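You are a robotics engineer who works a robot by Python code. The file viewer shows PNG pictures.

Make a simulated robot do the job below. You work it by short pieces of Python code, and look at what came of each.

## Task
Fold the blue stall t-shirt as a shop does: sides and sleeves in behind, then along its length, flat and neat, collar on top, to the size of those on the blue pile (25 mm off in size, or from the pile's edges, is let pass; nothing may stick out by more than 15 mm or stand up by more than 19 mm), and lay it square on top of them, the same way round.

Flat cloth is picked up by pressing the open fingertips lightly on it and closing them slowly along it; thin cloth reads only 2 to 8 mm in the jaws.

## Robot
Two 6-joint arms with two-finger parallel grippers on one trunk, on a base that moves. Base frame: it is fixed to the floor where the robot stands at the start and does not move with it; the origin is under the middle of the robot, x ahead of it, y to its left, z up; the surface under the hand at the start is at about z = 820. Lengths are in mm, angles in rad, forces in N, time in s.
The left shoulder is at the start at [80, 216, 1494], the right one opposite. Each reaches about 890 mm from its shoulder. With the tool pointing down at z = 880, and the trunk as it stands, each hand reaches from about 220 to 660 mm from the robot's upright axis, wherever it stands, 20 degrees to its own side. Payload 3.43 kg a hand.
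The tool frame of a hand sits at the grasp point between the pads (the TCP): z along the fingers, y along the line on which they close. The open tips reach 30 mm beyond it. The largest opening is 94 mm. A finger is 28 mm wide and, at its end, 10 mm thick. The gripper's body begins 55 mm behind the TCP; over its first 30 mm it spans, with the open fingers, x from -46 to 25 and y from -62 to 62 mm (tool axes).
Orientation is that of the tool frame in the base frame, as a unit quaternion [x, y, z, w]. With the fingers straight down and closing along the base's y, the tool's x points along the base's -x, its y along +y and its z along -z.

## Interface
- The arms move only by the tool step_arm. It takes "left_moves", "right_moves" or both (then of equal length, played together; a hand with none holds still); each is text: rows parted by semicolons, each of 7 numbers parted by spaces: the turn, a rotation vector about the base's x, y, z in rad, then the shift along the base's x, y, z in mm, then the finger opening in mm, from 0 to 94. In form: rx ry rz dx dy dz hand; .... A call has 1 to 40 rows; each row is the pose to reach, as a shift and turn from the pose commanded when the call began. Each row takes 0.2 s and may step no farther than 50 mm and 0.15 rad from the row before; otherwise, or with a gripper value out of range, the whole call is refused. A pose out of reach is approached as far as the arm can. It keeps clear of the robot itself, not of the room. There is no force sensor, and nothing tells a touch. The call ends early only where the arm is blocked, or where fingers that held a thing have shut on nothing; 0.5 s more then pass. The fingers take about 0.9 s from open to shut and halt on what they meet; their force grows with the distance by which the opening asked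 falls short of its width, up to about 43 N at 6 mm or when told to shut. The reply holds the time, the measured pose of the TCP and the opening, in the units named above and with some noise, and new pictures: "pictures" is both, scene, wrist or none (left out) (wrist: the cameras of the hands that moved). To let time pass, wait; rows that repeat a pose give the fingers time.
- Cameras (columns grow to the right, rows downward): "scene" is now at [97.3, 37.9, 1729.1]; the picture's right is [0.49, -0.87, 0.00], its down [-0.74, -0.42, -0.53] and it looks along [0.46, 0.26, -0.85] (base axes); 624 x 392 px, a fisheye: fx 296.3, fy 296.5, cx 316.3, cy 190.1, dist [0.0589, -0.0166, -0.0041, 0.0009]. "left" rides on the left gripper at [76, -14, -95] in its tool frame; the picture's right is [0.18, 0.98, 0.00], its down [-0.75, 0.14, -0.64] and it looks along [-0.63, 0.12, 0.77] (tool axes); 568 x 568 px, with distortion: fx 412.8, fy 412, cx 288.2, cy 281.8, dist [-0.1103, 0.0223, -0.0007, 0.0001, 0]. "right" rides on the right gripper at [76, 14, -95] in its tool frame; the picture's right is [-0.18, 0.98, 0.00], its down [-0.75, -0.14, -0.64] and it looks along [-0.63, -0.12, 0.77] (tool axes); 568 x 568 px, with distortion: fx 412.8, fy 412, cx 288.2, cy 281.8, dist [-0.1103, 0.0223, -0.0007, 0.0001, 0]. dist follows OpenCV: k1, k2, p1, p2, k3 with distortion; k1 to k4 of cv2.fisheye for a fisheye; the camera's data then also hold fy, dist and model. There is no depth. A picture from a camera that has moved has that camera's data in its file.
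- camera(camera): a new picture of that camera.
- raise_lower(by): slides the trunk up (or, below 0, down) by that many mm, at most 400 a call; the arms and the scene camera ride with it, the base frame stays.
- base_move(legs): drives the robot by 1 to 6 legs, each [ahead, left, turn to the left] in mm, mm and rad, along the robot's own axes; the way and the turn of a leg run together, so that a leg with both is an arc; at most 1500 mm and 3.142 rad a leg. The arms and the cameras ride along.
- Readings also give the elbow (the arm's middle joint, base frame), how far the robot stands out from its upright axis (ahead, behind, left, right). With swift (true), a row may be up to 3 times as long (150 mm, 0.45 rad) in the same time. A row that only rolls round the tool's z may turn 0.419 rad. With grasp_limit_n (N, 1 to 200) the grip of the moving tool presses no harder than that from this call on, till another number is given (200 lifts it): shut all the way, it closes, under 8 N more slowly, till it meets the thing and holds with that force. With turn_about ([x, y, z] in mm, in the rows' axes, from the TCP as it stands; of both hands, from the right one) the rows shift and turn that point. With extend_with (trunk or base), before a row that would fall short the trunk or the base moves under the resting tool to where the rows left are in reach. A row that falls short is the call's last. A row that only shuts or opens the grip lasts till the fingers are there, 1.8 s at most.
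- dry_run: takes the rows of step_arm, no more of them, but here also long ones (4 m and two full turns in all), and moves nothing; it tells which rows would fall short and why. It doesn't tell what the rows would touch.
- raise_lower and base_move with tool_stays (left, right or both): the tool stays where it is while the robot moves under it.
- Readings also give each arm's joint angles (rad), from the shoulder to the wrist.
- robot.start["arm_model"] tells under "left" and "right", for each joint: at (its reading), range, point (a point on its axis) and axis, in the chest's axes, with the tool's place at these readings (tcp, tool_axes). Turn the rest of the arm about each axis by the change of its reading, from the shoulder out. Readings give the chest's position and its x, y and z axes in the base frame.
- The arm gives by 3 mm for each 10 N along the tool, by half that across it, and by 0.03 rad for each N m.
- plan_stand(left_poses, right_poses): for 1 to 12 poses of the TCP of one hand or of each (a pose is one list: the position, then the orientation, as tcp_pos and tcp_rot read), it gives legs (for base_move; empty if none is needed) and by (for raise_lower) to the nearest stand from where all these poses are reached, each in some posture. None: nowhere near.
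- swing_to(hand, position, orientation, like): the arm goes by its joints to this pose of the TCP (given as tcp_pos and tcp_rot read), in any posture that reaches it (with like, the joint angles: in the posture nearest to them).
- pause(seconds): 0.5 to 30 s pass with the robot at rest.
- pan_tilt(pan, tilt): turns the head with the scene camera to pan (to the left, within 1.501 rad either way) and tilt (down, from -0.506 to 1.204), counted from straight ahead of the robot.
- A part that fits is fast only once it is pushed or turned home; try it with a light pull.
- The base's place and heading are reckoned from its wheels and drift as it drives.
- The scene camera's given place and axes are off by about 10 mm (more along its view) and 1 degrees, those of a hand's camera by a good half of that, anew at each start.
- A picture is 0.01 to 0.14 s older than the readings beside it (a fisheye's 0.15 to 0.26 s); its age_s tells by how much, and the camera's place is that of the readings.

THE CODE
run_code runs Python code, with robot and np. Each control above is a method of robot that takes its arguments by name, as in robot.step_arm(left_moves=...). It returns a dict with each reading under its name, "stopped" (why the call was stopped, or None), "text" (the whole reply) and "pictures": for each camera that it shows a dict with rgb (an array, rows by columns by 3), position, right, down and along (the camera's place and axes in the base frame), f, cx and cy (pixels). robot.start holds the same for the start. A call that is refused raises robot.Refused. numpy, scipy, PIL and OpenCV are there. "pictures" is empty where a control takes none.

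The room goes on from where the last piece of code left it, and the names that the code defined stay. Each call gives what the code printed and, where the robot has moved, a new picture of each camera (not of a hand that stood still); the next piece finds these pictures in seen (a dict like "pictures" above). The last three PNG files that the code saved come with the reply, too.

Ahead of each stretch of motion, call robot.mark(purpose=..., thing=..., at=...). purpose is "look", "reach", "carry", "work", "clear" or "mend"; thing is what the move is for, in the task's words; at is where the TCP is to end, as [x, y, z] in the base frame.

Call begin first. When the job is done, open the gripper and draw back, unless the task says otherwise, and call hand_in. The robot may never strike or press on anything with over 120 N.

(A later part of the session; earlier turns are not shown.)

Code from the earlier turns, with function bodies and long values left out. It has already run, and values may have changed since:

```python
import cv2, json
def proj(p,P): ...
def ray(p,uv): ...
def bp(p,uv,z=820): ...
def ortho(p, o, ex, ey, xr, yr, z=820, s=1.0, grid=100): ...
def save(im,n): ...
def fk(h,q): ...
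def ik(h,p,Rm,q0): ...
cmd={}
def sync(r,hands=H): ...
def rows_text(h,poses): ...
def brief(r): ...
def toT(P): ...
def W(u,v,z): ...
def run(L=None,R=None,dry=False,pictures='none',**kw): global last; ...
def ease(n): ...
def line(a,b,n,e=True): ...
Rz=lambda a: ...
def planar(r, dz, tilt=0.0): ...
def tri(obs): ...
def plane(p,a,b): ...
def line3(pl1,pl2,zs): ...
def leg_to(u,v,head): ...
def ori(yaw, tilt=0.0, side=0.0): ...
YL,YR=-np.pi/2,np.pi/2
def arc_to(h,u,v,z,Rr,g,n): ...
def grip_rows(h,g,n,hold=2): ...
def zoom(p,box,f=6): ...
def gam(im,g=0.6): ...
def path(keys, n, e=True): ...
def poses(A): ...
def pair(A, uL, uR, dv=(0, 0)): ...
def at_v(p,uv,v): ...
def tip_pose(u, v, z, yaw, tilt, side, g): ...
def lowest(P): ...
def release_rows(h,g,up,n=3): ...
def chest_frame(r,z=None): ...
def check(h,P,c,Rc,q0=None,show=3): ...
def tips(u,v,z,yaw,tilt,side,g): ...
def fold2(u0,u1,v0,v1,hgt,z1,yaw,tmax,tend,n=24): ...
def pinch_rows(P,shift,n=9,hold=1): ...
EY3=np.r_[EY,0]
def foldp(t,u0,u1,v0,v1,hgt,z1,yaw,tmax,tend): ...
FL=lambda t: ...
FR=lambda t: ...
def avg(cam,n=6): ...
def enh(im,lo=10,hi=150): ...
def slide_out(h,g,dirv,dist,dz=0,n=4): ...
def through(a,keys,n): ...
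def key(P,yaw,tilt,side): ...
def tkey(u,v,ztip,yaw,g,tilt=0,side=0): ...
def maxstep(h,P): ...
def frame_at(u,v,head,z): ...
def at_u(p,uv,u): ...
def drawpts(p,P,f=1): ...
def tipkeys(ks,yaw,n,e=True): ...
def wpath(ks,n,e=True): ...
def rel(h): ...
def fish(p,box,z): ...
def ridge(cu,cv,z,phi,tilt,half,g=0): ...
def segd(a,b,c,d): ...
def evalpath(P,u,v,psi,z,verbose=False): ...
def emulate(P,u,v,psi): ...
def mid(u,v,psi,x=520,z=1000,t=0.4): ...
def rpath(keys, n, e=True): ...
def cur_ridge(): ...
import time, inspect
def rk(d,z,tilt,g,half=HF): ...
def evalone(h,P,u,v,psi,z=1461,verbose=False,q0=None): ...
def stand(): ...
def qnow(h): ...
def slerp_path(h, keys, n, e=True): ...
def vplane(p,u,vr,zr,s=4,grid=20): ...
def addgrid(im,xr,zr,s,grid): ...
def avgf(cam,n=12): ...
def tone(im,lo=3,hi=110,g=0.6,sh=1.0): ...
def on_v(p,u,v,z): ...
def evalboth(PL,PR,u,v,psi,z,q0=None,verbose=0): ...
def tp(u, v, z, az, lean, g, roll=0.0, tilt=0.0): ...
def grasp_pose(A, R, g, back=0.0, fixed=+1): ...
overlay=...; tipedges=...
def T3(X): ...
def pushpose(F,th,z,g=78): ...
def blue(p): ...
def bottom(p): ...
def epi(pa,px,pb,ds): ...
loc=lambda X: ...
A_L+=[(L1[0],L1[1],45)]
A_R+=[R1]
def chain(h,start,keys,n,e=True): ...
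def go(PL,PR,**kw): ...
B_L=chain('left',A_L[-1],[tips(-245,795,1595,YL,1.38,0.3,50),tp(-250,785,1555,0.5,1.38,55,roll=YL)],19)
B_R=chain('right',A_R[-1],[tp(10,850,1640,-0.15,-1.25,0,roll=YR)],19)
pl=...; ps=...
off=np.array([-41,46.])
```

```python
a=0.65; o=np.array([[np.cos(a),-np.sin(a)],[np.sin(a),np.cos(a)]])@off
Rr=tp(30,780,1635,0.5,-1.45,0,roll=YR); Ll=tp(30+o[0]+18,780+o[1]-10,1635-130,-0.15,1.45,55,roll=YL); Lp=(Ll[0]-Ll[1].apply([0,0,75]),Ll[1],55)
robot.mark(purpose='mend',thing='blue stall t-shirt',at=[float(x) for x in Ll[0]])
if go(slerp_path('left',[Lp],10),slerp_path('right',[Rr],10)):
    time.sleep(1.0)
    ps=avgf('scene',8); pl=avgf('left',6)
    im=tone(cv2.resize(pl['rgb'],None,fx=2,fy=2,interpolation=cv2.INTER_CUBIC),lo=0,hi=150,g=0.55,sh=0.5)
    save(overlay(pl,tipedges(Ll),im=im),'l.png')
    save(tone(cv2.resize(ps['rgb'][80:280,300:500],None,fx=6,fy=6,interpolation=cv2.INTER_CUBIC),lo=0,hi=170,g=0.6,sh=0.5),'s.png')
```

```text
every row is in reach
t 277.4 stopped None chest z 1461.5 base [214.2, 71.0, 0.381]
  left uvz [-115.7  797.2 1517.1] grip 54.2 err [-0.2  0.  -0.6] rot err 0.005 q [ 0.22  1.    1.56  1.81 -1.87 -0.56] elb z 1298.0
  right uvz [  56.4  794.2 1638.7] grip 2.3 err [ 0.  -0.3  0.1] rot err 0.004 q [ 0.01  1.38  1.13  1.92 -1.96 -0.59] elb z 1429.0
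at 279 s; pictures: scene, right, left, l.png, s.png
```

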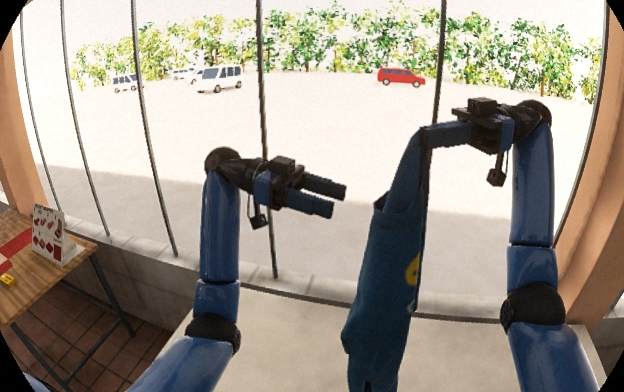

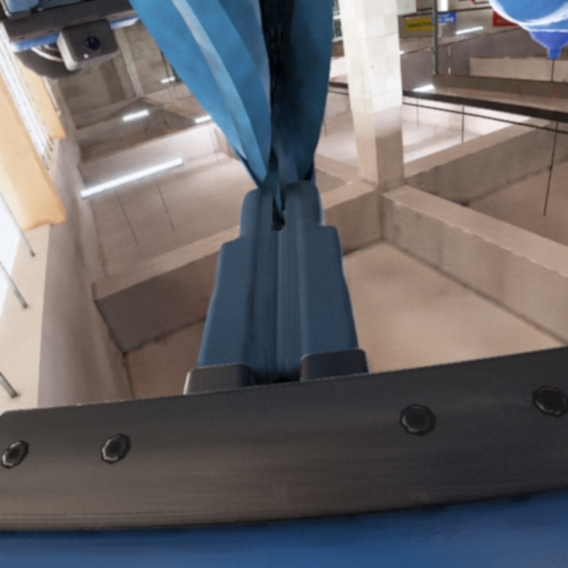

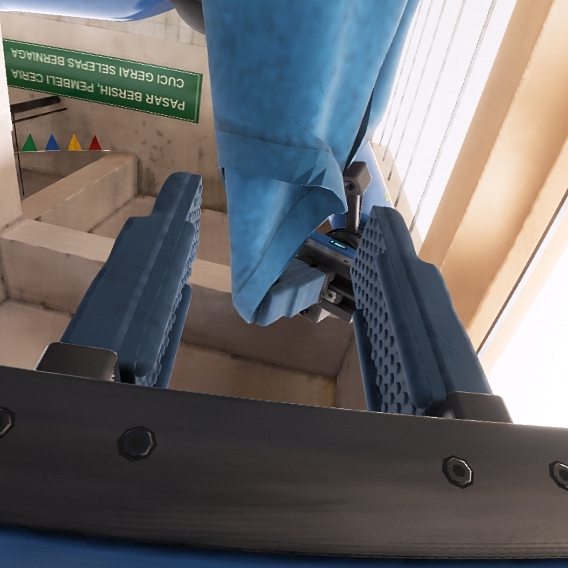

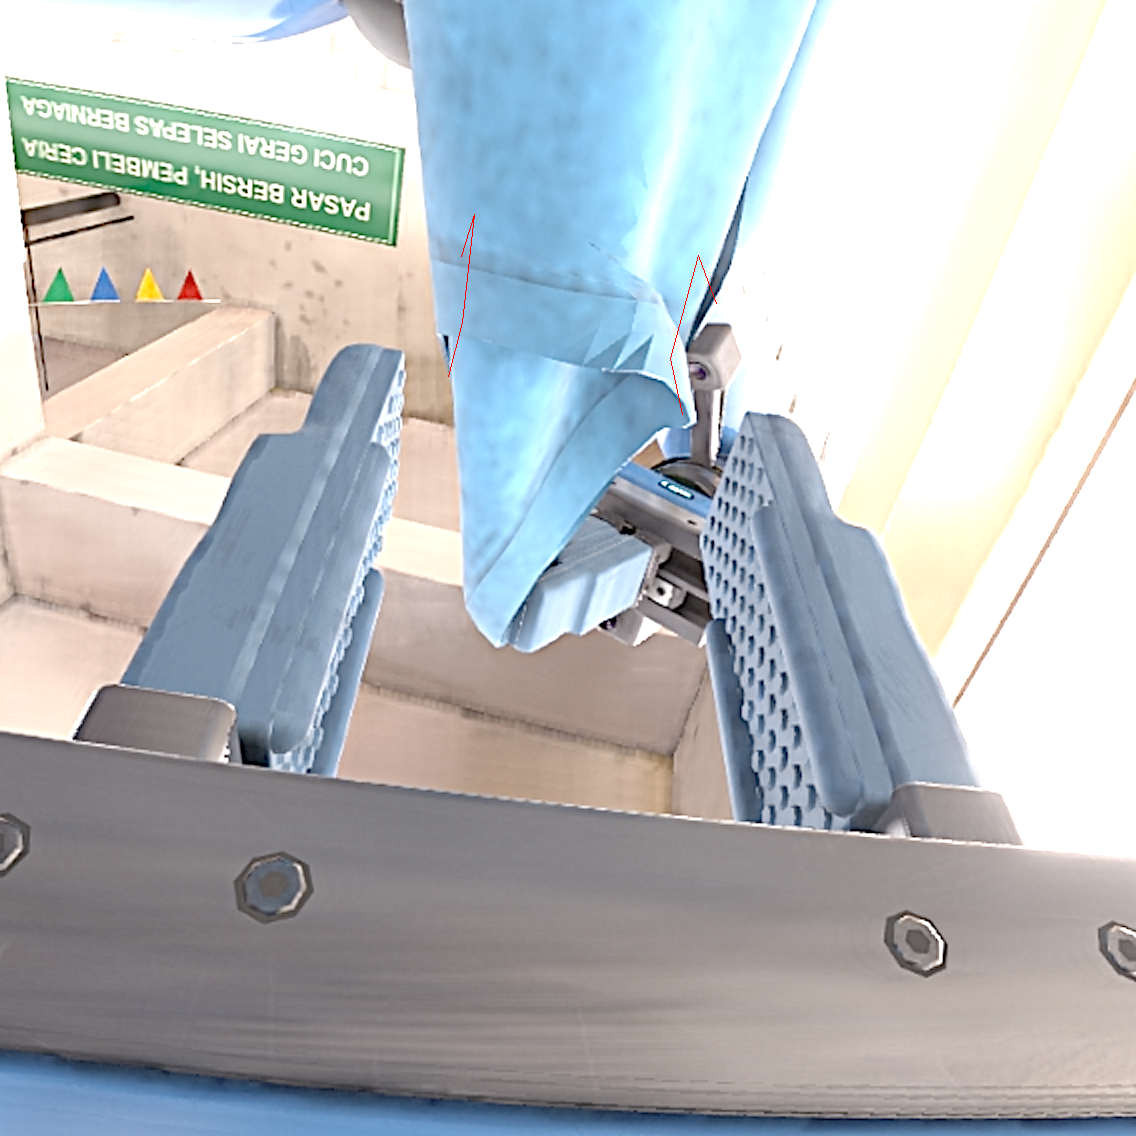

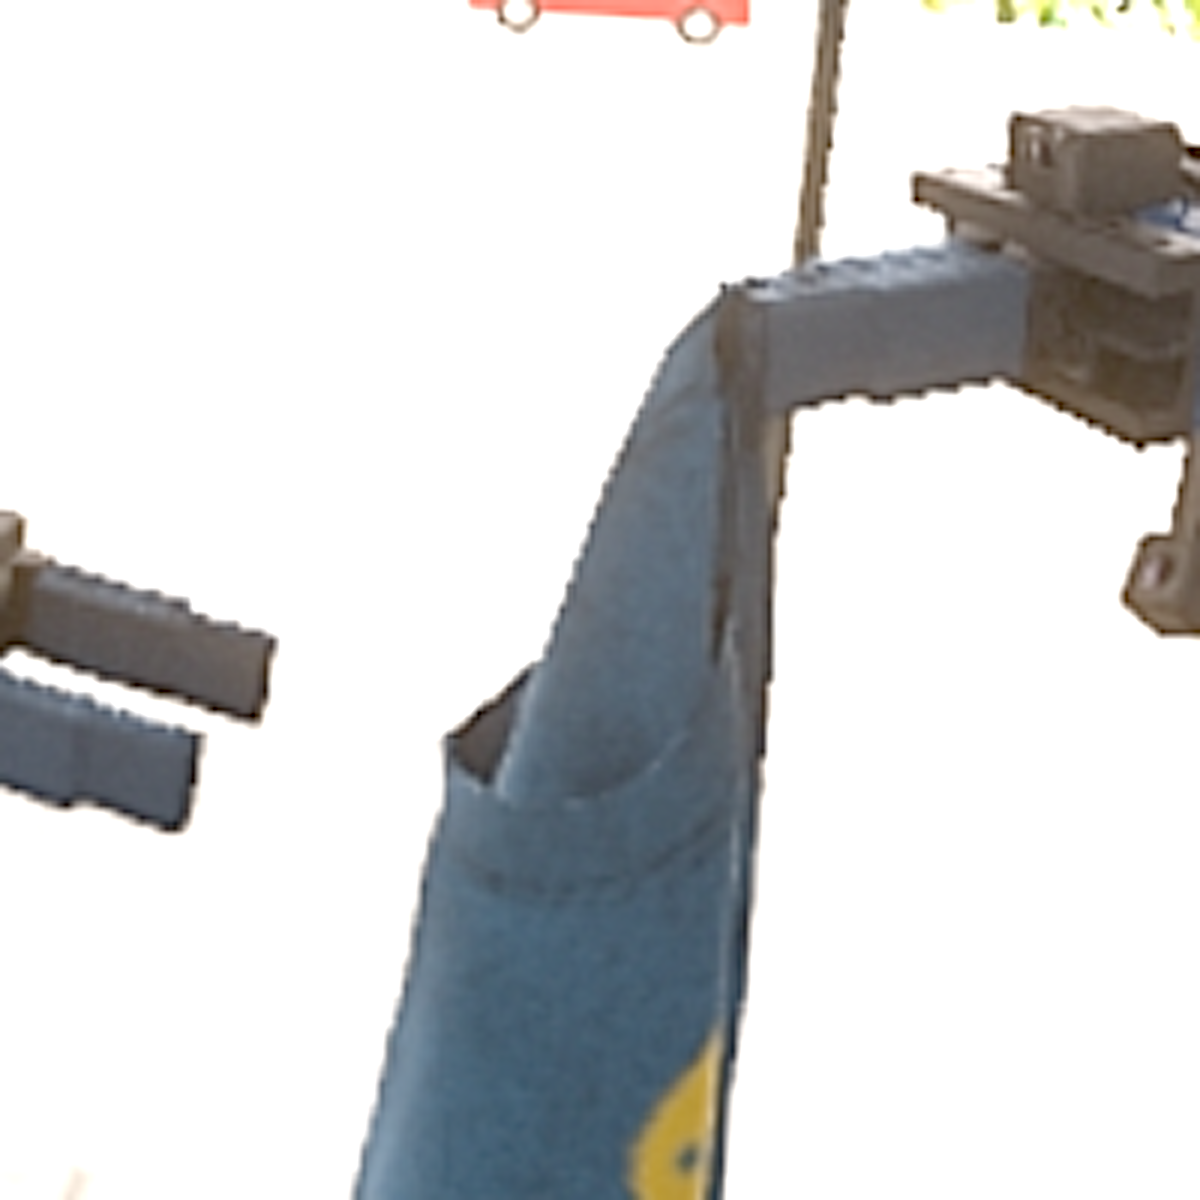

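```python
X,e=tri([(pl,(346,211)),(ps,(374.0,202.5))]); print('tip',T3(X),e)
Rl=Ll[1]; tl_=Ll[0]+Rl.apply([0,0,30]); print(np.round(Rl.inv().apply(X-tl_),1), 'x axis',Rl.apply([1,0,0]).round(2),'y',np.round(toT(Rl.apply([0,1,0])),2))
y=Rl.apply([0,1,0]); y=y if np.dot(y,EY3)>0 else -y
Gt=X+Rl.apply([0,0,27])-5*y+np.array([0,0,-10])
GL=(Gt-Rl.apply([0,0,30]),Rl,42)
P=slerp_path('left',[(GL[0]-Rl.apply([0,0,38]),Rl,42),GL],6)+[(GL[0],Rl,0)]
if go(P,None):
    pl=avgf('left',4); ps=avgf('scene',4)
    save(tone(cv2.resize(ps['rgb'][80:280,300:500],None,fx=5,fy=5,interpolation=cv2.INTER_CUBIC),lo=0,hi=170,g=0.6,sh=0.5),'s.png')
```

```text
tip [ -31.   813.6 1519.5] [6.6, 6.6]
[-11.7  28.7 -24.6] x axis [-0.03  0.12 -0.99] y [0.15 0.99]
every row is in reach
t 281.8 stopped None chest z 1461.5 base [214.2, 71.0, 0.381]
  left uvz [ -35.1  809.  1509.1] grip 2.3 err [-0.3  0.3 -0.8] rot err 0.006 q [ 0.06  0.98  1.56  1.68 -1.78 -0.6 ] elb z 1291.0
  right uvz [  56.2  794.1 1639. ] grip 2.3 err [-0.2 -0.1  0.4] rot err 0.004 q [ 0.01  1.38  1.13  1.92 -1.96 -0.59] elb z 1430.0
at 282 s; pictures: scene, left, s.png
```

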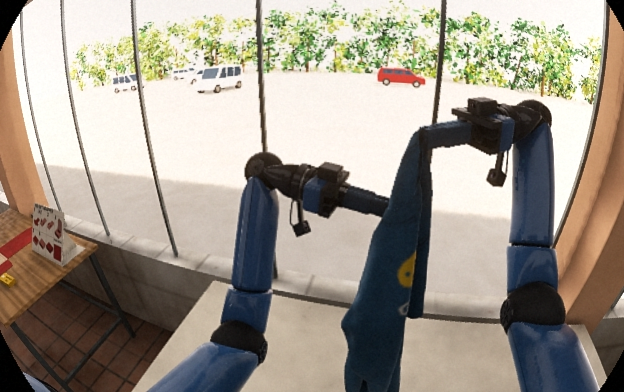

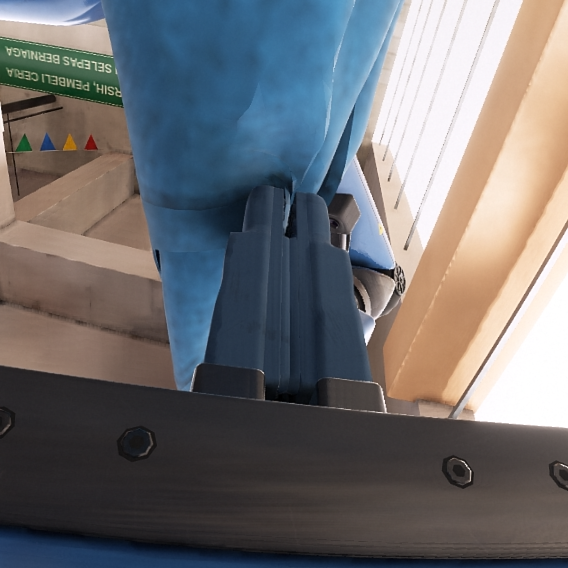

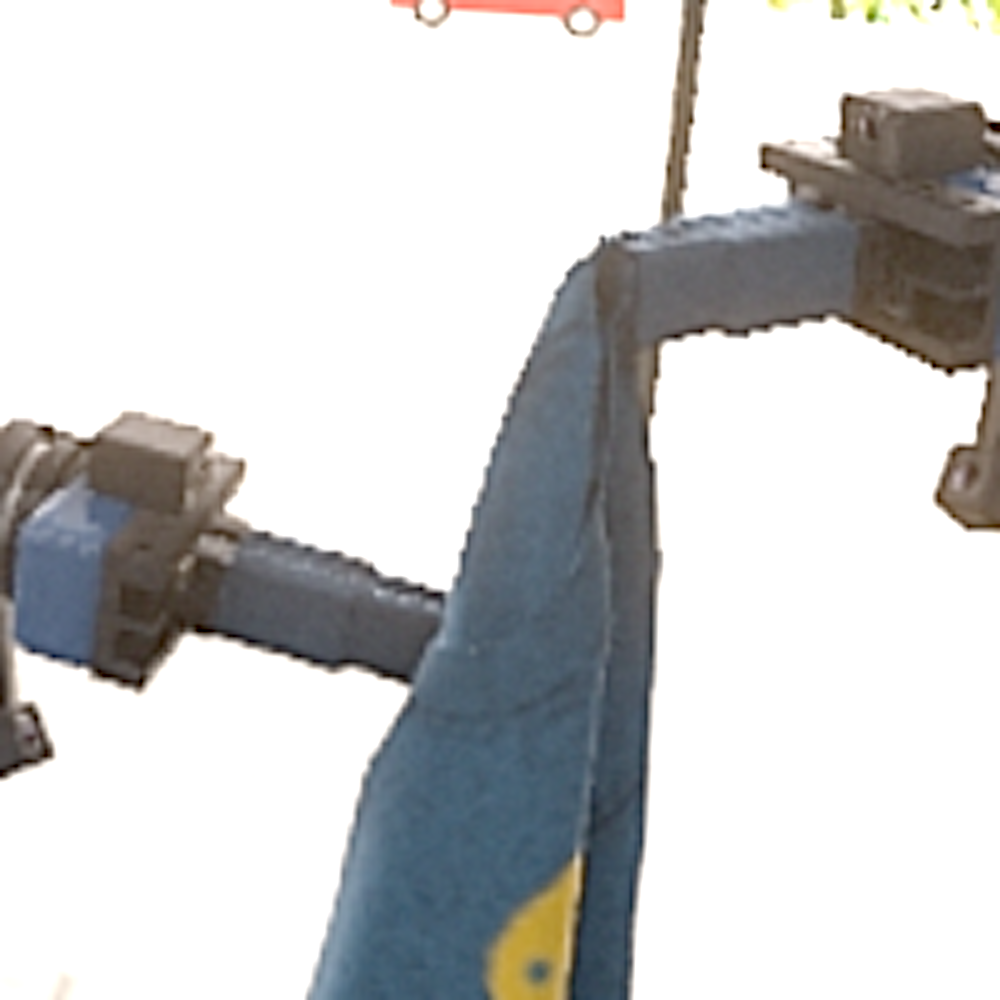

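```python
L2=tp(-75,840,1600,0.25,1.35,0,roll=YL); R2=tp(50,835,1600,-0.1,-1.35,0,roll=YR)
robot.mark(purpose='mend',thing='blue stall t-shirt',at=[float(x) for x in L2[0]])
if go(slerp_path('left',[L2],9),slerp_path('right',[R2],9)):
    robot.pan_tilt(pan=0.0,tilt=0.8)
    ps=avgf('scene',10)
    save(tone(cv2.resize(ps['rgb'][0:300,190:430],None,fx=4.5,fy=4.5,interpolation=cv2.INTER_CUBIC),lo=0,hi=170,g=0.6,sh=0.8),'s.png')
```

```text
every row is in reach
t 284.7 stopped None chest z 1461.5 base [214.2, 71.0, 0.381]
  left uvz [-104.4  832.4 1606.2] grip 2.2 err [-0.7  0.9 -0.4] rot err 0.003 q [ 0.2   1.19  1.64  1.45 -1.76 -0.32] elb z 1361.0
  right uvz [  79.8  831.4 1607.5] grip 2.3 err [-0.4 -0.9  0.9] rot err 0.003 q [ 0.1   1.22  1.55  1.49 -1.77 -0.39] elb z 1370.0
at 287 s; pictures: scene, right, left, s.png
```

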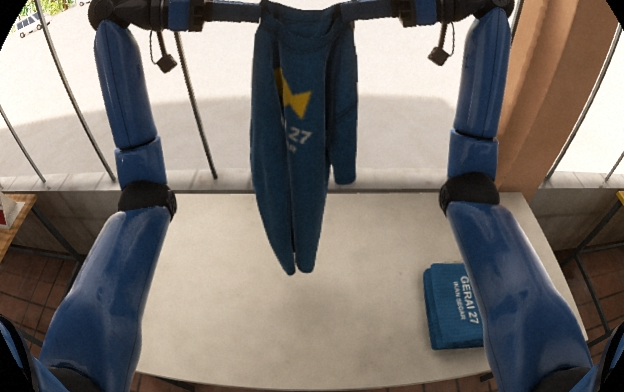

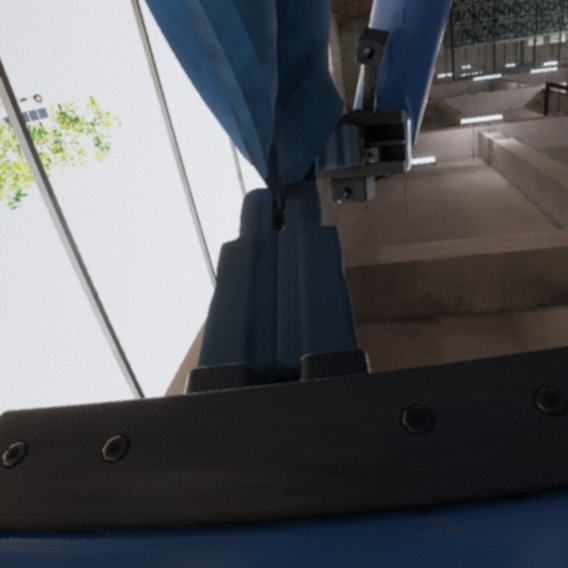

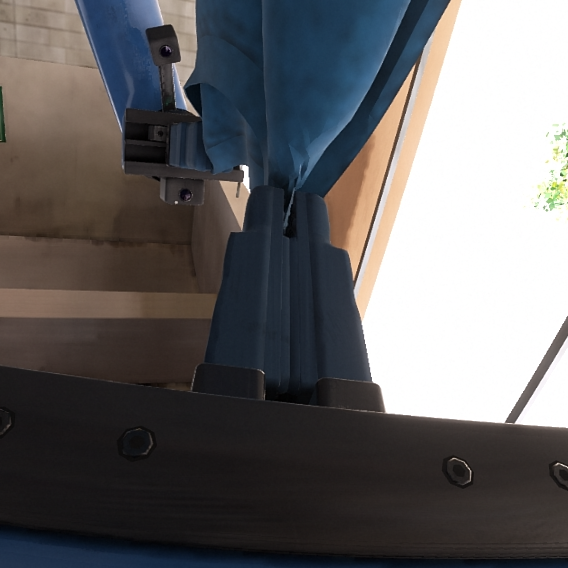

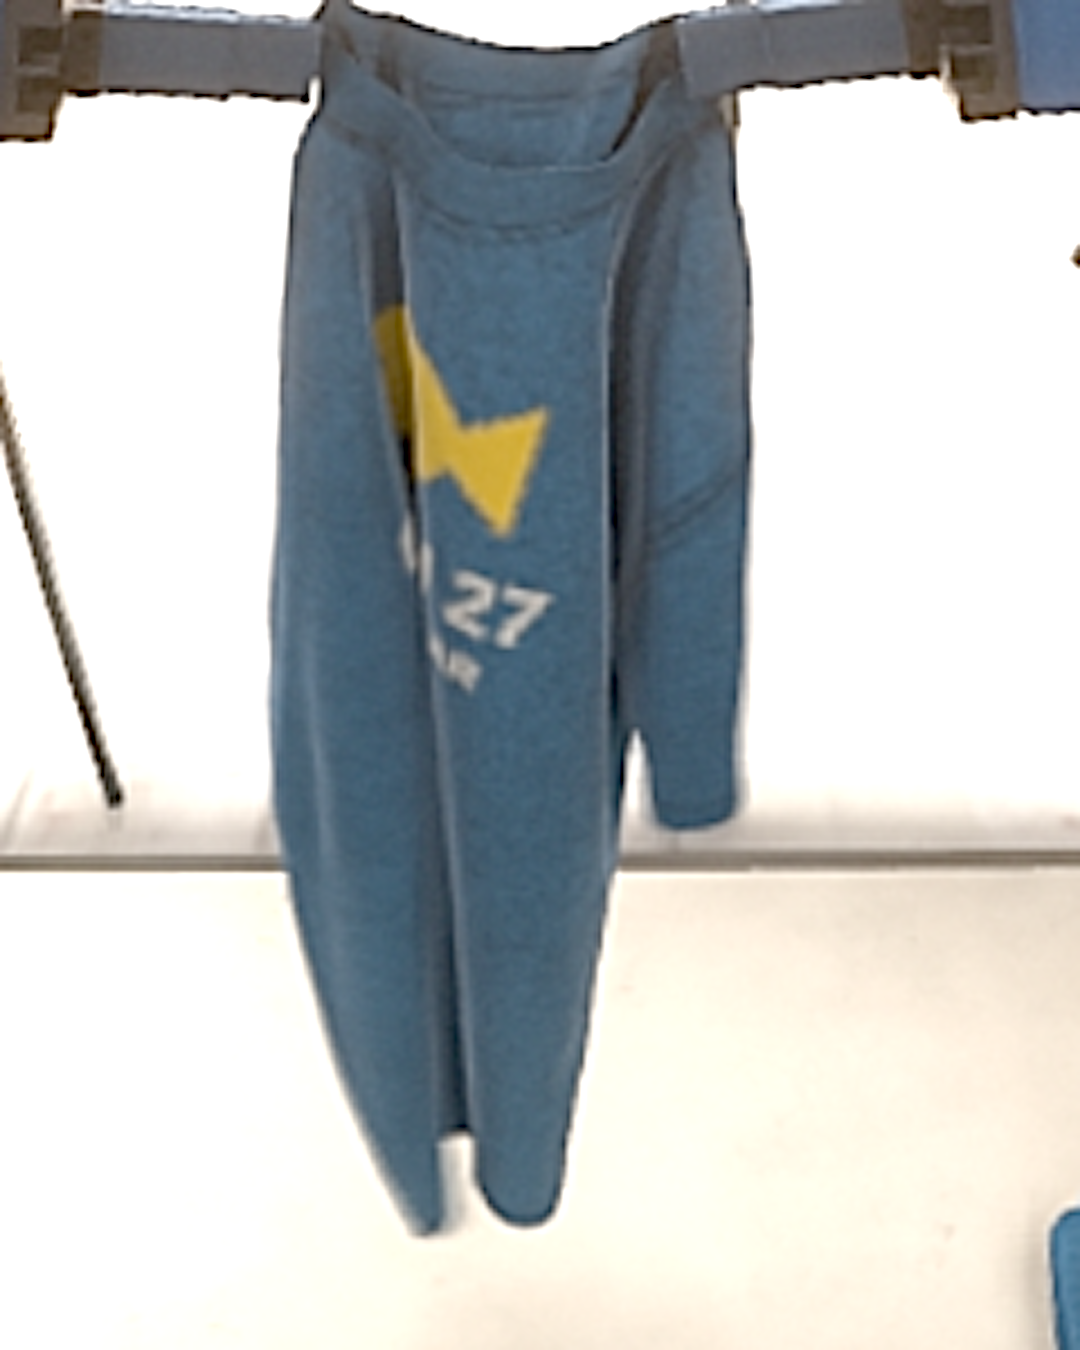

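```python
R3=tp(190,800,965,-0.15,-1.15,50,roll=YR); L3=tp(-90,850,1660,0.35,1.35,0,roll=YL)
PRr=[(R2[0],R2[1],40)]+chain('right',(R2[0],R2[1],40),[tp(125,825,1570,-0.1,-1.35,45,roll=YR),tp(185,810,1350,-0.15,-1.3,50,roll=YR),R3],22)
PLl=[L2]+slerp_path('left',[L3],22)
robot.mark(purpose='mend',thing='blue stall t-shirt',at=[float(x) for x in R3[0]])
print(evalboth(PLl,PRr,*stand())[0])
if go(PLl,PRr):
    time.sleep(1)
    ps=avgf('scene',10); pr=avgf('right',8)
    save(tone(cv2.resize(ps['rgb'][0:300,170:410],None,fx=4.5,fy=4.5,interpolation=cv2.INTER_CUBIC),lo=0,hi=170,g=0.6,sh=0.8),'s.png')
    save(tone(cv2.resize(np.ascontiguousarray(np.rot90(pr['rgb'],2)),None,fx=2,fy=2,interpolation=cv2.INTER_CUBIC),lo=0,hi=150,g=0.55,sh=0.5),'r.png')
```

```text
{'err': 0.0, 'clear': 300.45, 'q5': 0.09, 'q5min': 1.69, 'elb': 372.78, 'q3min': 0.97, 'q3max': 1.7, 'q4': 1.63, 'q6': 1.81, 'dq': 0.1}
every row is in reach
t 292.8 stopped None chest z 1461.5 base [214.2, 71.0, 0.381]
  left uvz [-117.9  840.2 1665.5] grip 2.2 err [ 0.1  0.5 -1.1] rot err 0.007 q [ 0.22  1.33  1.57  1.39 -1.75 -0.25] elb z 1410.0
  right uvz [217.  795.  977.4] grip 49.3 err [-0.8 -0.2  0.1] rot err 0.006 q [ 0.37  0.42  1.    1.12 -1.7  -1.8 ] elb z 1145.0
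at 293 s; pictures: scene, right, left, s.png, r.png
```

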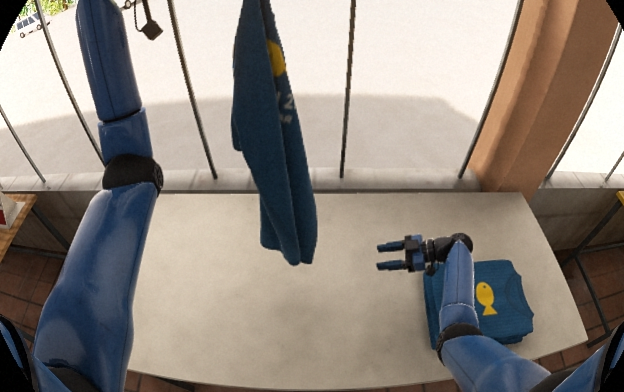

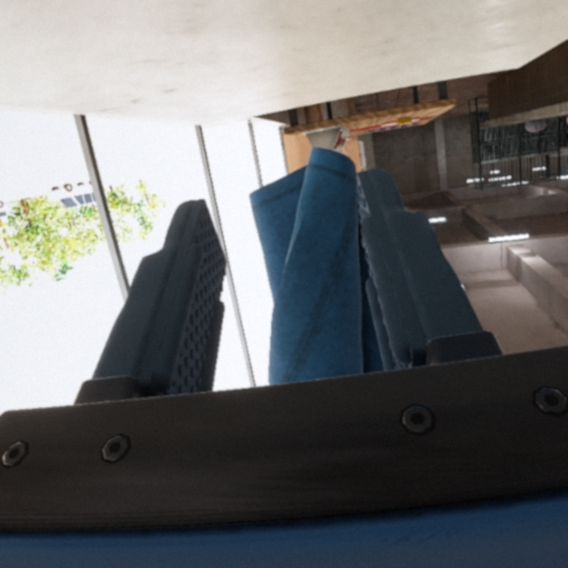

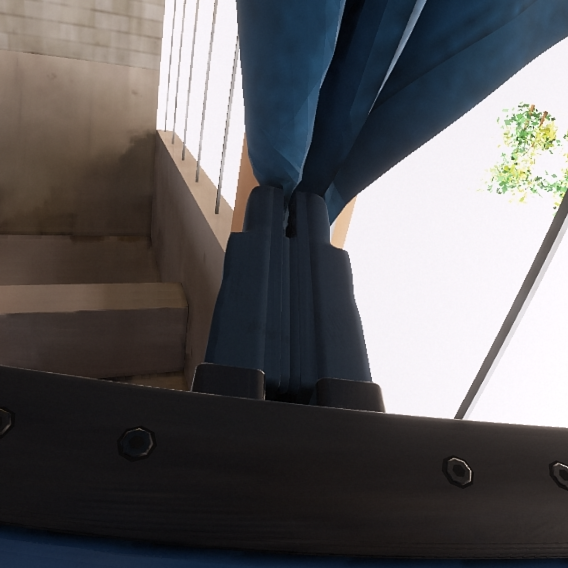

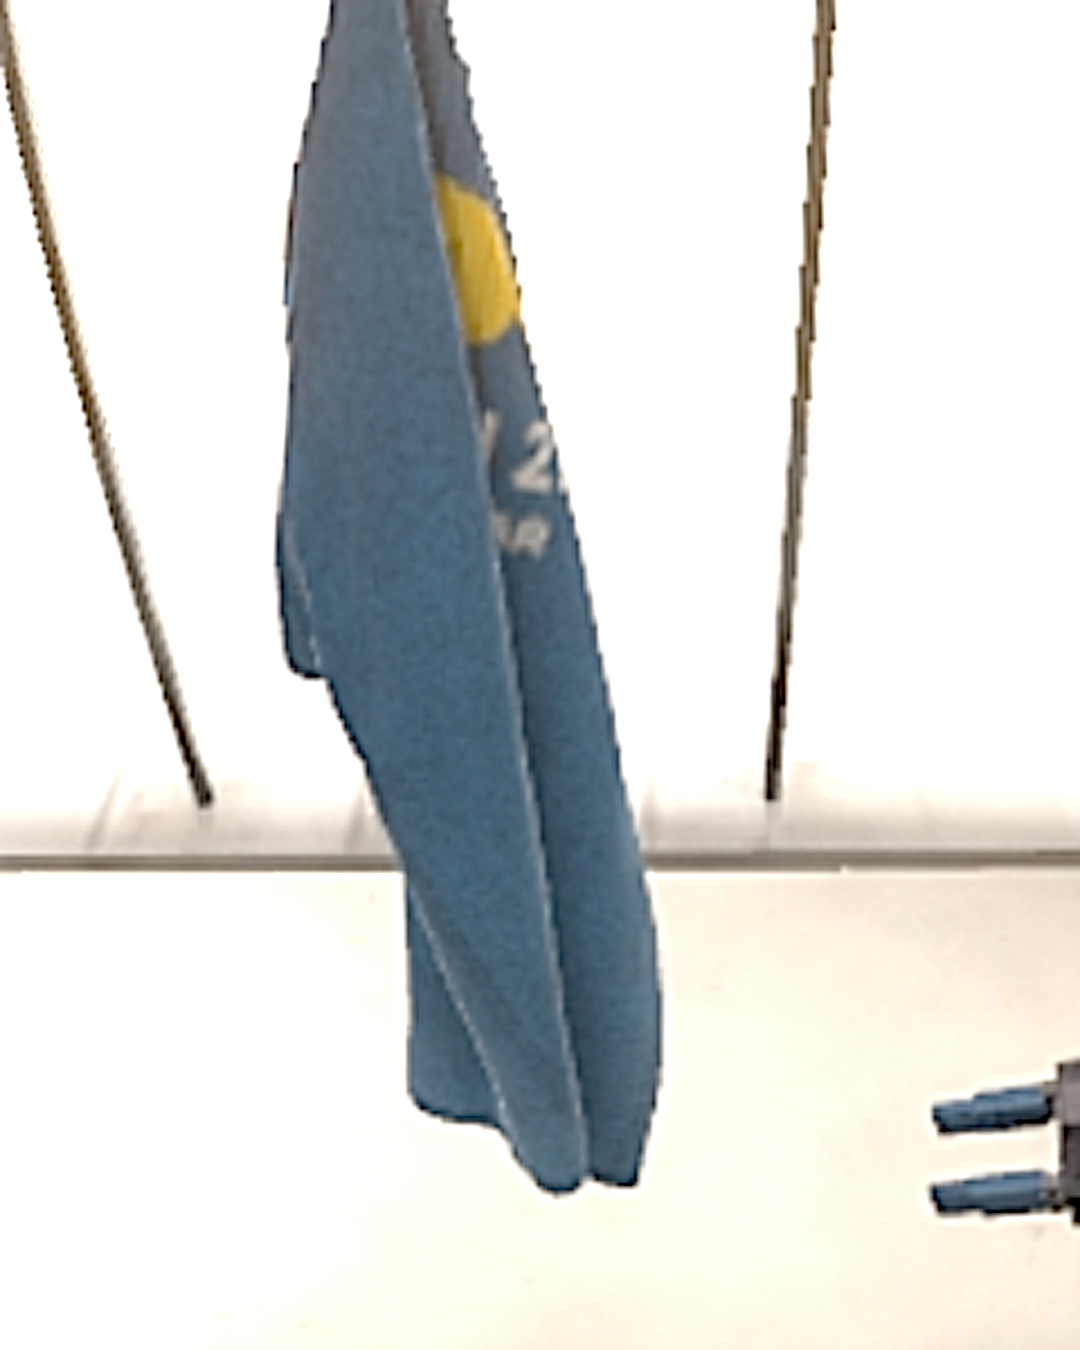

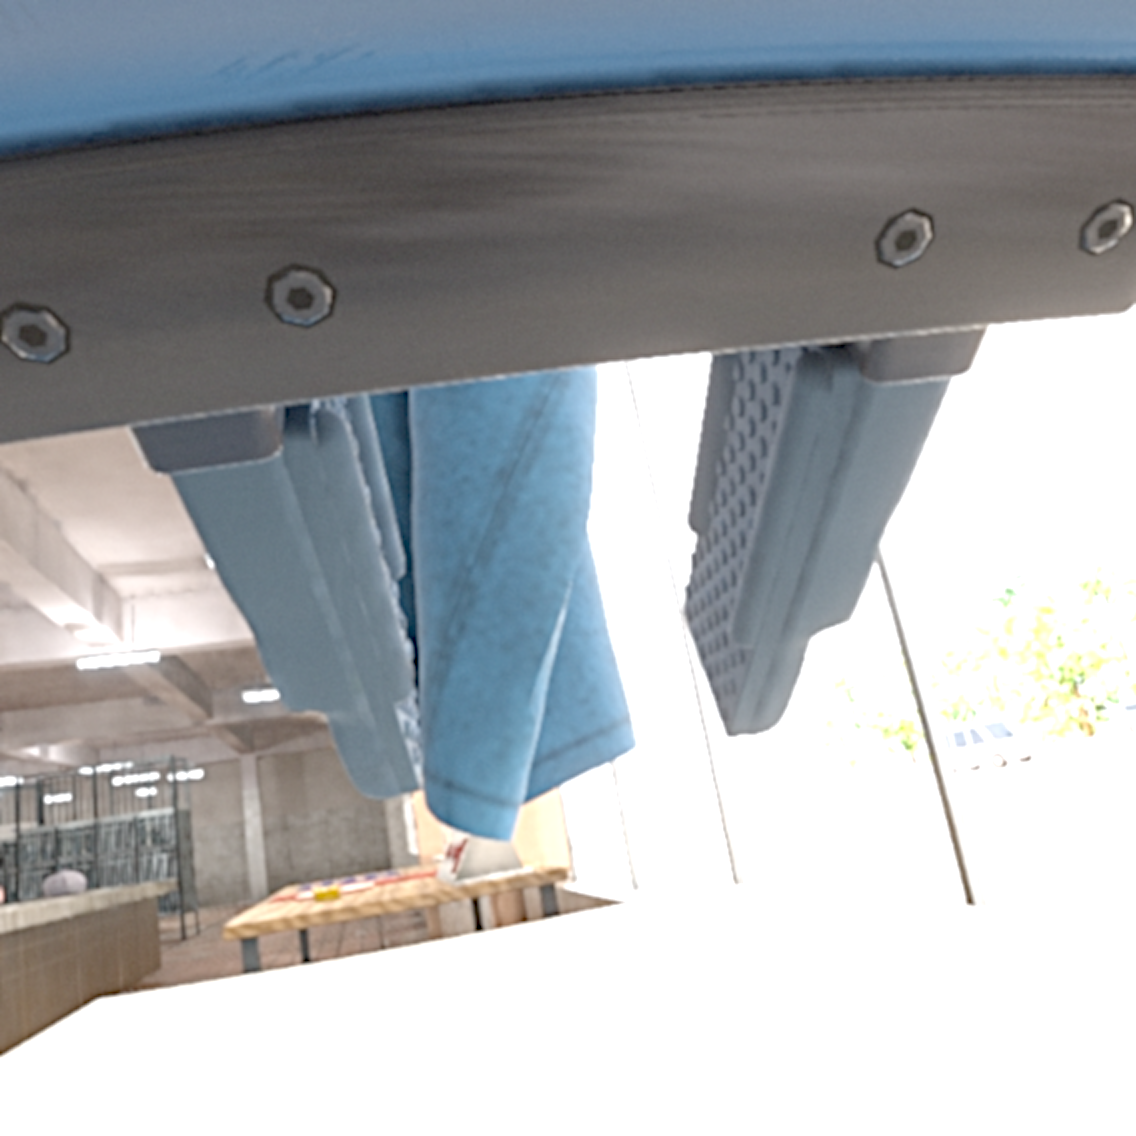

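```python
v8=dict(s=ps,r=pr)
X,e=tri([(pr,(311,149)),(ps,(311,263))]); print('right lobe',T3(X),e)
X,e=tri([(pr,(250.5,194.5)),(ps,(261.5,243))]); print('back lobe',T3(X),e)
for z in (915,935,955): print(z,T3(bp(ps,[(294.5,264.5)],z)[0]))
```

```text
right lobe [ -2.7 813.1 931.7] [7.9, 7.9]
back lobe [-151.2  896.1  954.7] [32.1, 32.1]
915 [-54.6 807.9 915. ]
935 [-52.9 796.5 935. ]
955 [-51.2 785.  955. ]
at 293 s; pictures: none, as the robot has not moved
```

```python
R4=tp(35,715,965,-0.8,-1.2,50,roll=YR)
PRr=slerp_path('right',[R4],10)
print(evalone('right',PRr,*stand(),q0=qnow('right')))
if go(None,PRr):
    time.sleep(1)
    ps=avgf('scene',10); pr=avgf('right',8); v9=dict(s=ps,r=pr)
    save(tone(cv2.resize(ps['rgb'][160:300,240:380],None,fx=8,fy=8,interpolation=cv2.INTER_CUBIC),lo=0,hi=170,g=0.6,sh=0.8),'s.png')
    save(tone(cv2.resize(np.ascontiguousarray(np.rot90(pr['rgb'],2)),None,fx=2,fy=2,interpolation=cv2.INTER_CUBIC),lo=0,hi=130,g=0.6,sh=0.8),'r.png')
```

```text
{'err': 0.0, 'q5': 0.35, 'q5min': 0.67, 'elb': 220.88, 'q3min': 1.07, 'q3max': 1.79, 'q4': 1.17, 'q6': 1.75}
every row is in reach
t 295.9 stopped None chest z 1461.5 base [214.2, 71.0, 0.381]
  left uvz [-118.   839.7 1666. ] grip 2.2 err [-0.4  0.4 -0.6] rot err 0.005 q [ 0.22  1.33  1.57  1.39 -1.75 -0.25] elb z 1411.0
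  right uvz [ 54.6 694.9 976.1] grip 49.3 err [ 0.  -0.1  0.2] rot err 0.003 q [-0.16 -0.28  1.8   1.02 -0.68 -1.15] elb z 1103.0
at 296 s; pictures: scene, right, s.png, r.png
```

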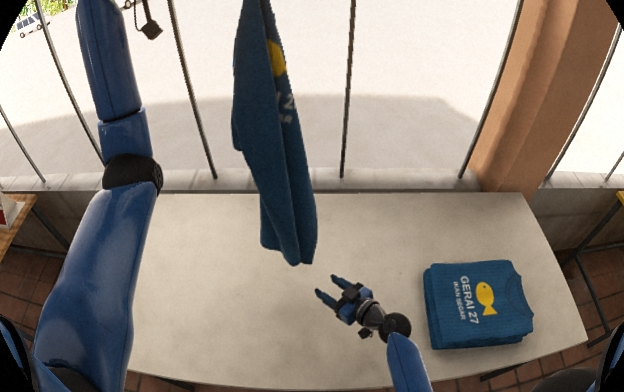

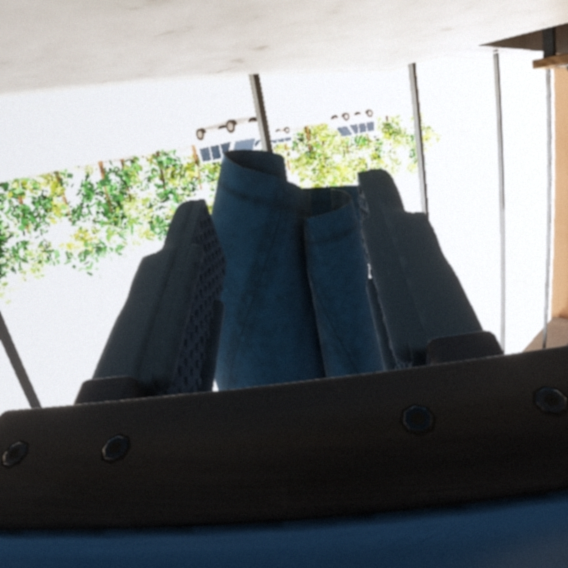

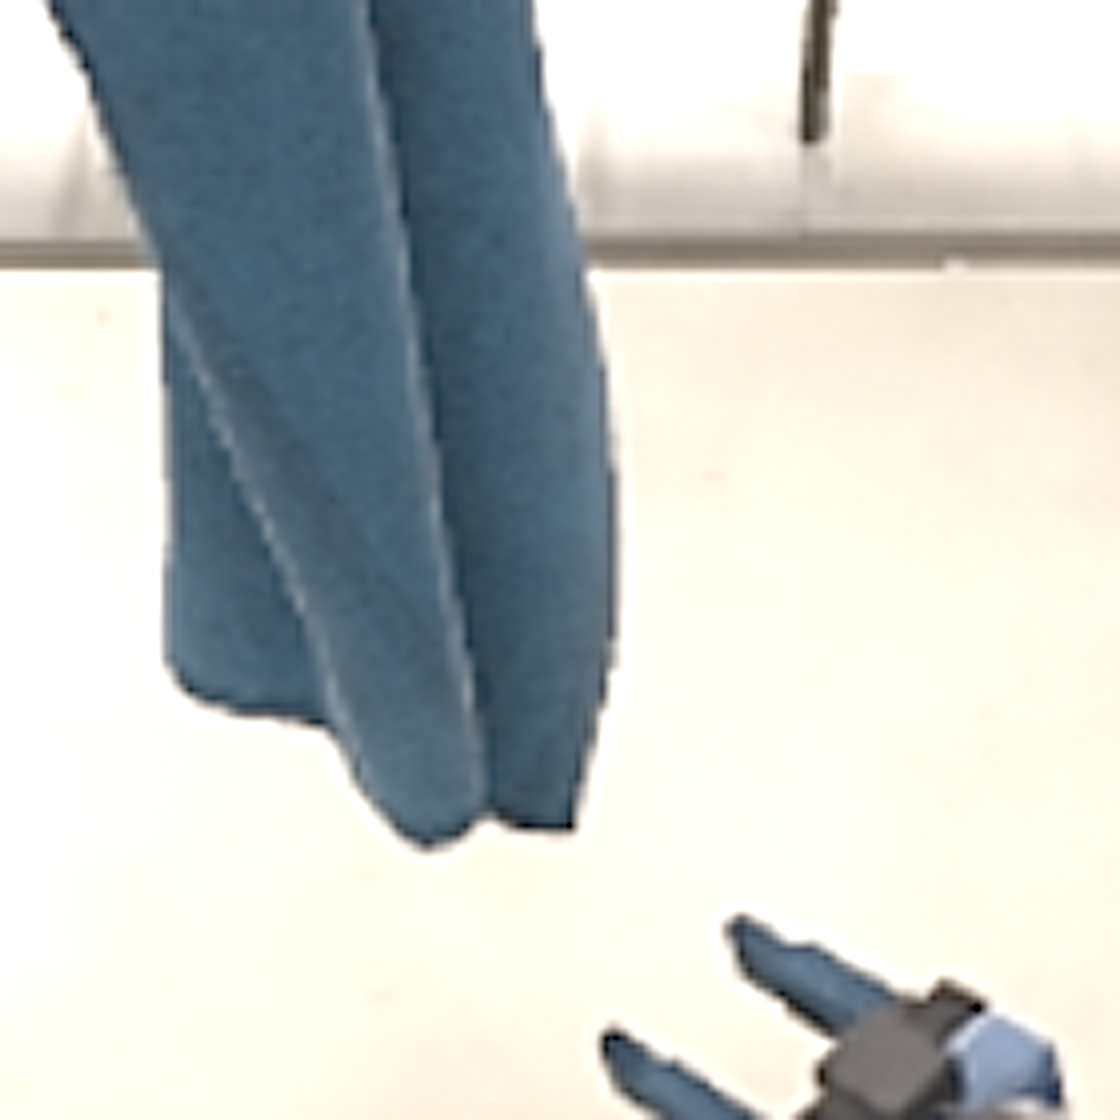

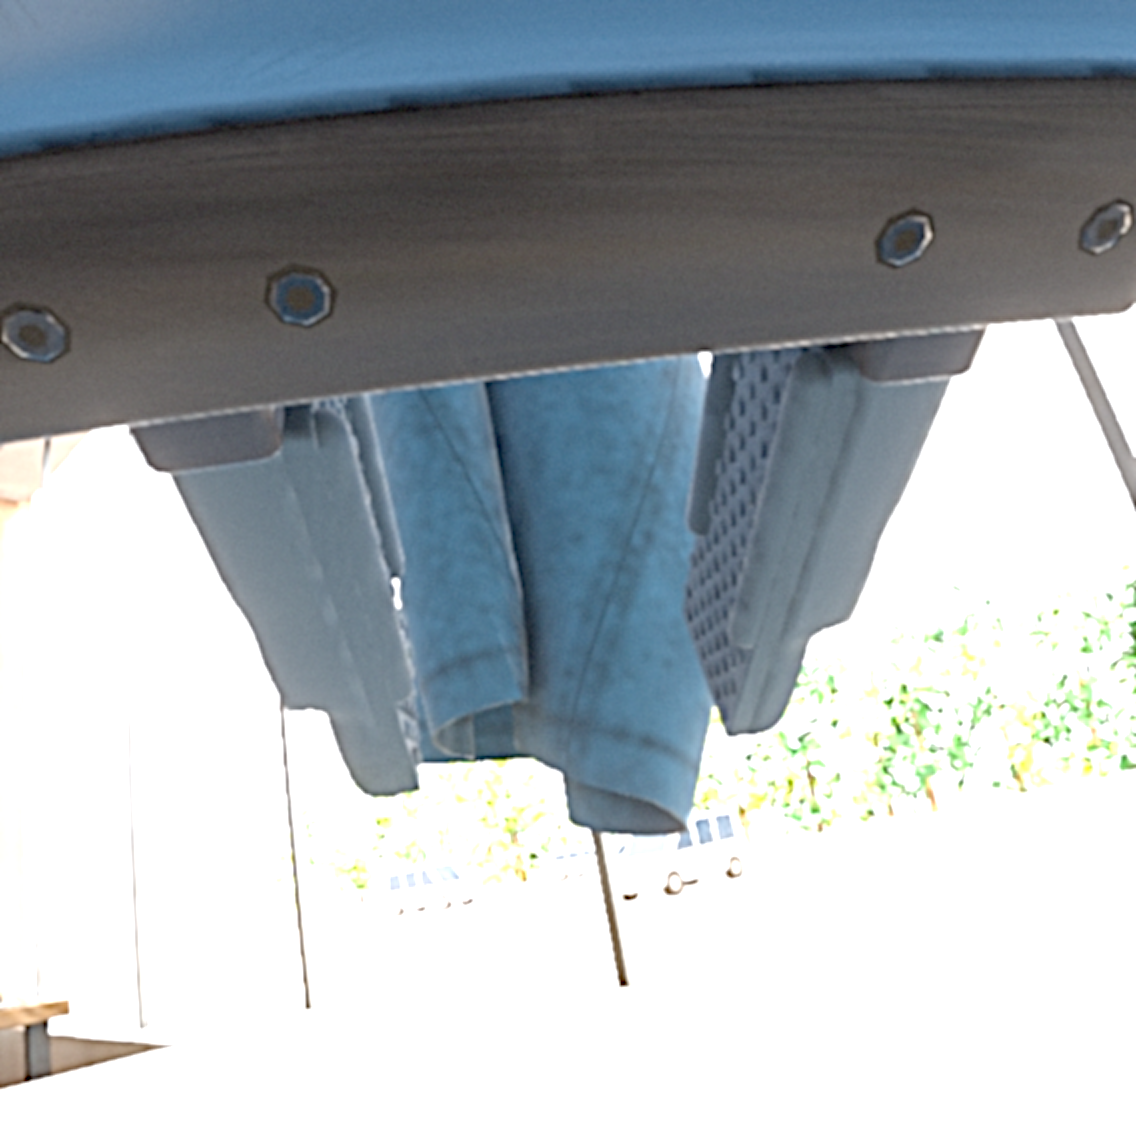

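```python
for n,a,b in (('lobe right',(305,219),(300.4,261.8)),('lobe mid',(333,210),(296.5,264.5)),('lobe left',(351.5,198),(293,265.8)),('near lobe tip',(224.5,153),(311.3,263))):
    X,e=tri([(pr,a),(ps,b)]); print(n,T3(X),e)
X,e=tri([(pr,(224.5,153)),(v8['r'],(311,149))]); print('near lobe tip, two hand views',T3(X),e)
print(T3(pr['position']))
```

```text
lobe right [-31.5 780.7 980.7] [1.6, 1.6]
lobe mid [-43.6 771.5 978.9] [0.0, 0.0]
lobe left [-54.6 768.  974.9] [1.5, 1.5]
near lobe tip [ -1.2 802.6 936.4] [1.9, 1.9]
near lobe tip, two hand views [-10.7 821.4 936. ] [0.7, 0.7]
[125.7 603.  939.8]
at 296 s; pictures: none, as the robot has not moved
```

```python
tgt=np.array([-49,792.]); az=-0.65; hd=np.array([-np.cos(az),-np.sin(az)])
GH=tp(*(tgt+25*hd),993,az,-1.35,46,roll=YR); preH=(GH[0]-GH[1].apply([0,0,55]),GH[1],46)
robot.mark(purpose='mend',thing='blue stall t-shirt',at=[float(x) for x in GH[0]])
if go(None,slerp_path('right',[preH],5)):
    pr=avgf('right',8)
    im=overlay(pr,tipedges(GH),im=tone(cv2.resize(pr['rgb'],None,fx=2,fy=2,interpolation=cv2.INTER_CUBIC),lo=0,hi=130,g=0.6,sh=0.8))
    save(im,'r.png')
```

```text
every row is in reach
t 297.4 stopped None chest z 1461.5 base [214.2, 71.0, 0.381]
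  left uvz [-118.2  840.  1665.9] grip 2.2 err [-0.2  0.7 -0.7] rot err 0.005 q [ 0.22  1.33  1.57  1.39 -1.75 -0.25] elb z 1411.0
  right uvz [  -4.   757.1 1011.8] grip 46.4 err [-0.3  1.1  0.2] rot err 0.005 q [-0.22 -0.06  1.62  1.24 -0.72 -1.33] elb z 1098.0
at 298 s; pictures: scene, right, r.png
```

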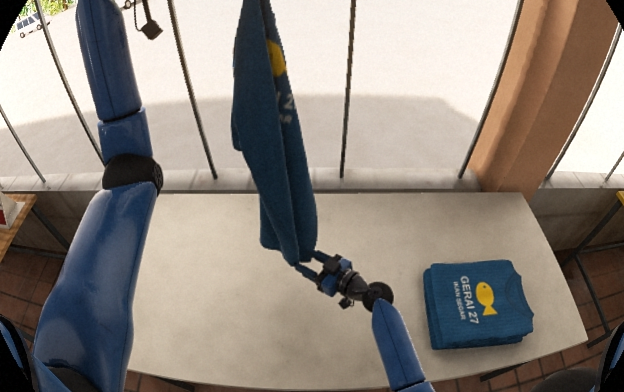

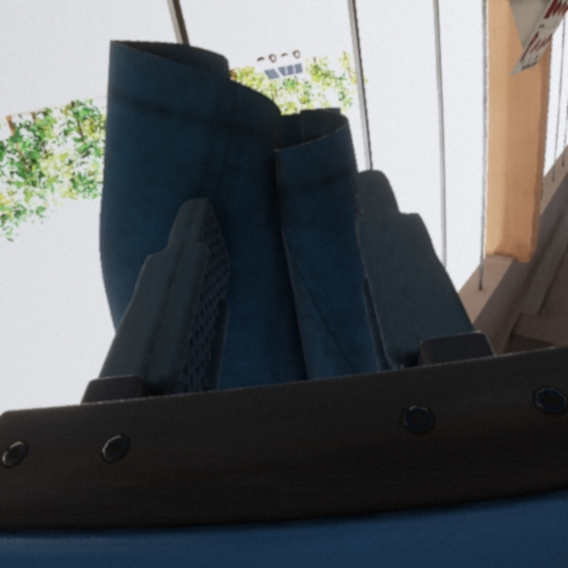

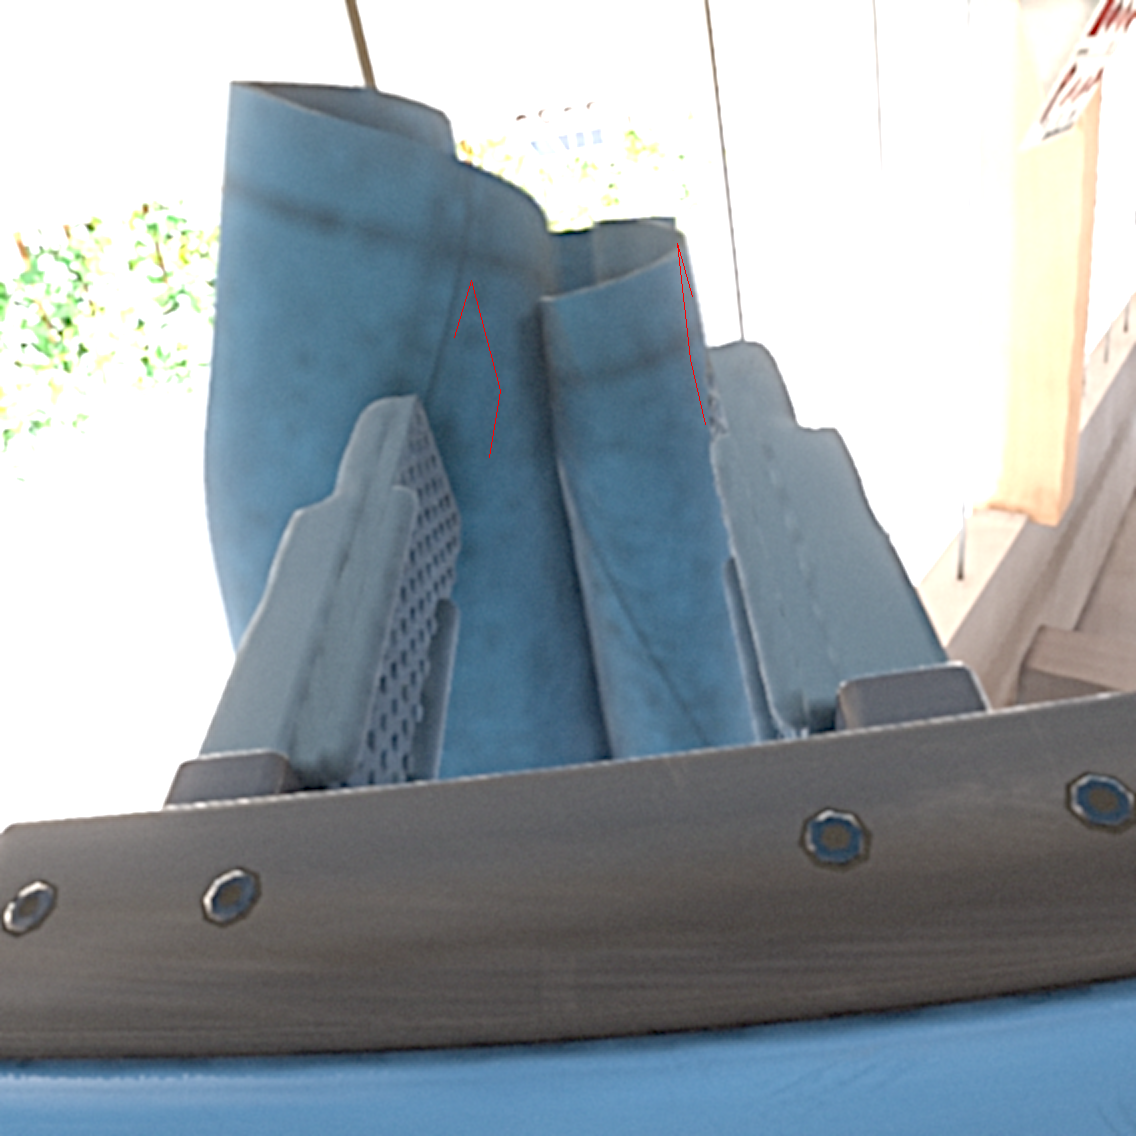

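```python
Rh=GH[1]; th_=GH[0]+Rh.apply([0,0,30]); Xs=[]
for n,a,b in (('right',(273.5,149.5),(305.5,219.5)),('left',(341,119),(351.5,198))):
    X,e=tri([(pr,a),(v9['r'],b)]); Xs.append(X); print(n,T3(X),e,np.round(Rh.inv().apply(X-th_),1))
print('tool x',Rh.apply([1,0,0]).round(2),'tool y',np.round(toT(Rh.apply([0,1,0])),2))
```

```text
right [-24.1 774.4 979.2] [0.6, 0.6] [ 25.6  -1.1 -51.2]
left [-63.7 774.2 976.1] [0.2, 0.2] [ 21.7  23.1 -19.8]
tool x [-0.06 -0.21 -0.98] tool y [-0.61 -0.8 ]
at 298 s; pictures: none, as the robot has not moved
```

```python
G3=(GH[0]+Rh.apply([6,2,-12]),Rh,34)
P=line(cmd['right'],G3,4)+[(G3[0],Rh,0)]
if go(None,P):
    pr=avgf('right',4)
    save(tone(cv2.resize(pr['rgb'],None,fx=2,fy=2,interpolation=cv2.INTER_CUBIC),lo=0,hi=130,g=0.6,sh=0.8),'r.png')
```

```text
every row is in reach
t 301.2 stopped None chest z 1461.5 base [214.2, 71.0, 0.381]
  left uvz [-118.   839.6 1666. ] grip 2.2 err [-0.6  0.4 -0.6] rot err 0.004 q [ 0.22  1.33  1.57  1.39 -1.75 -0.25] elb z 1411.0
  right uvz [-37.3 779.6 996.6] grip 2.5 err [-0.6  0.7  0.3] rot err 0.005 q [-0.3   0.04  1.47  1.28 -0.63 -1.38] elb z 1101.0
at 302 s; pictures: scene, right, r.png
```

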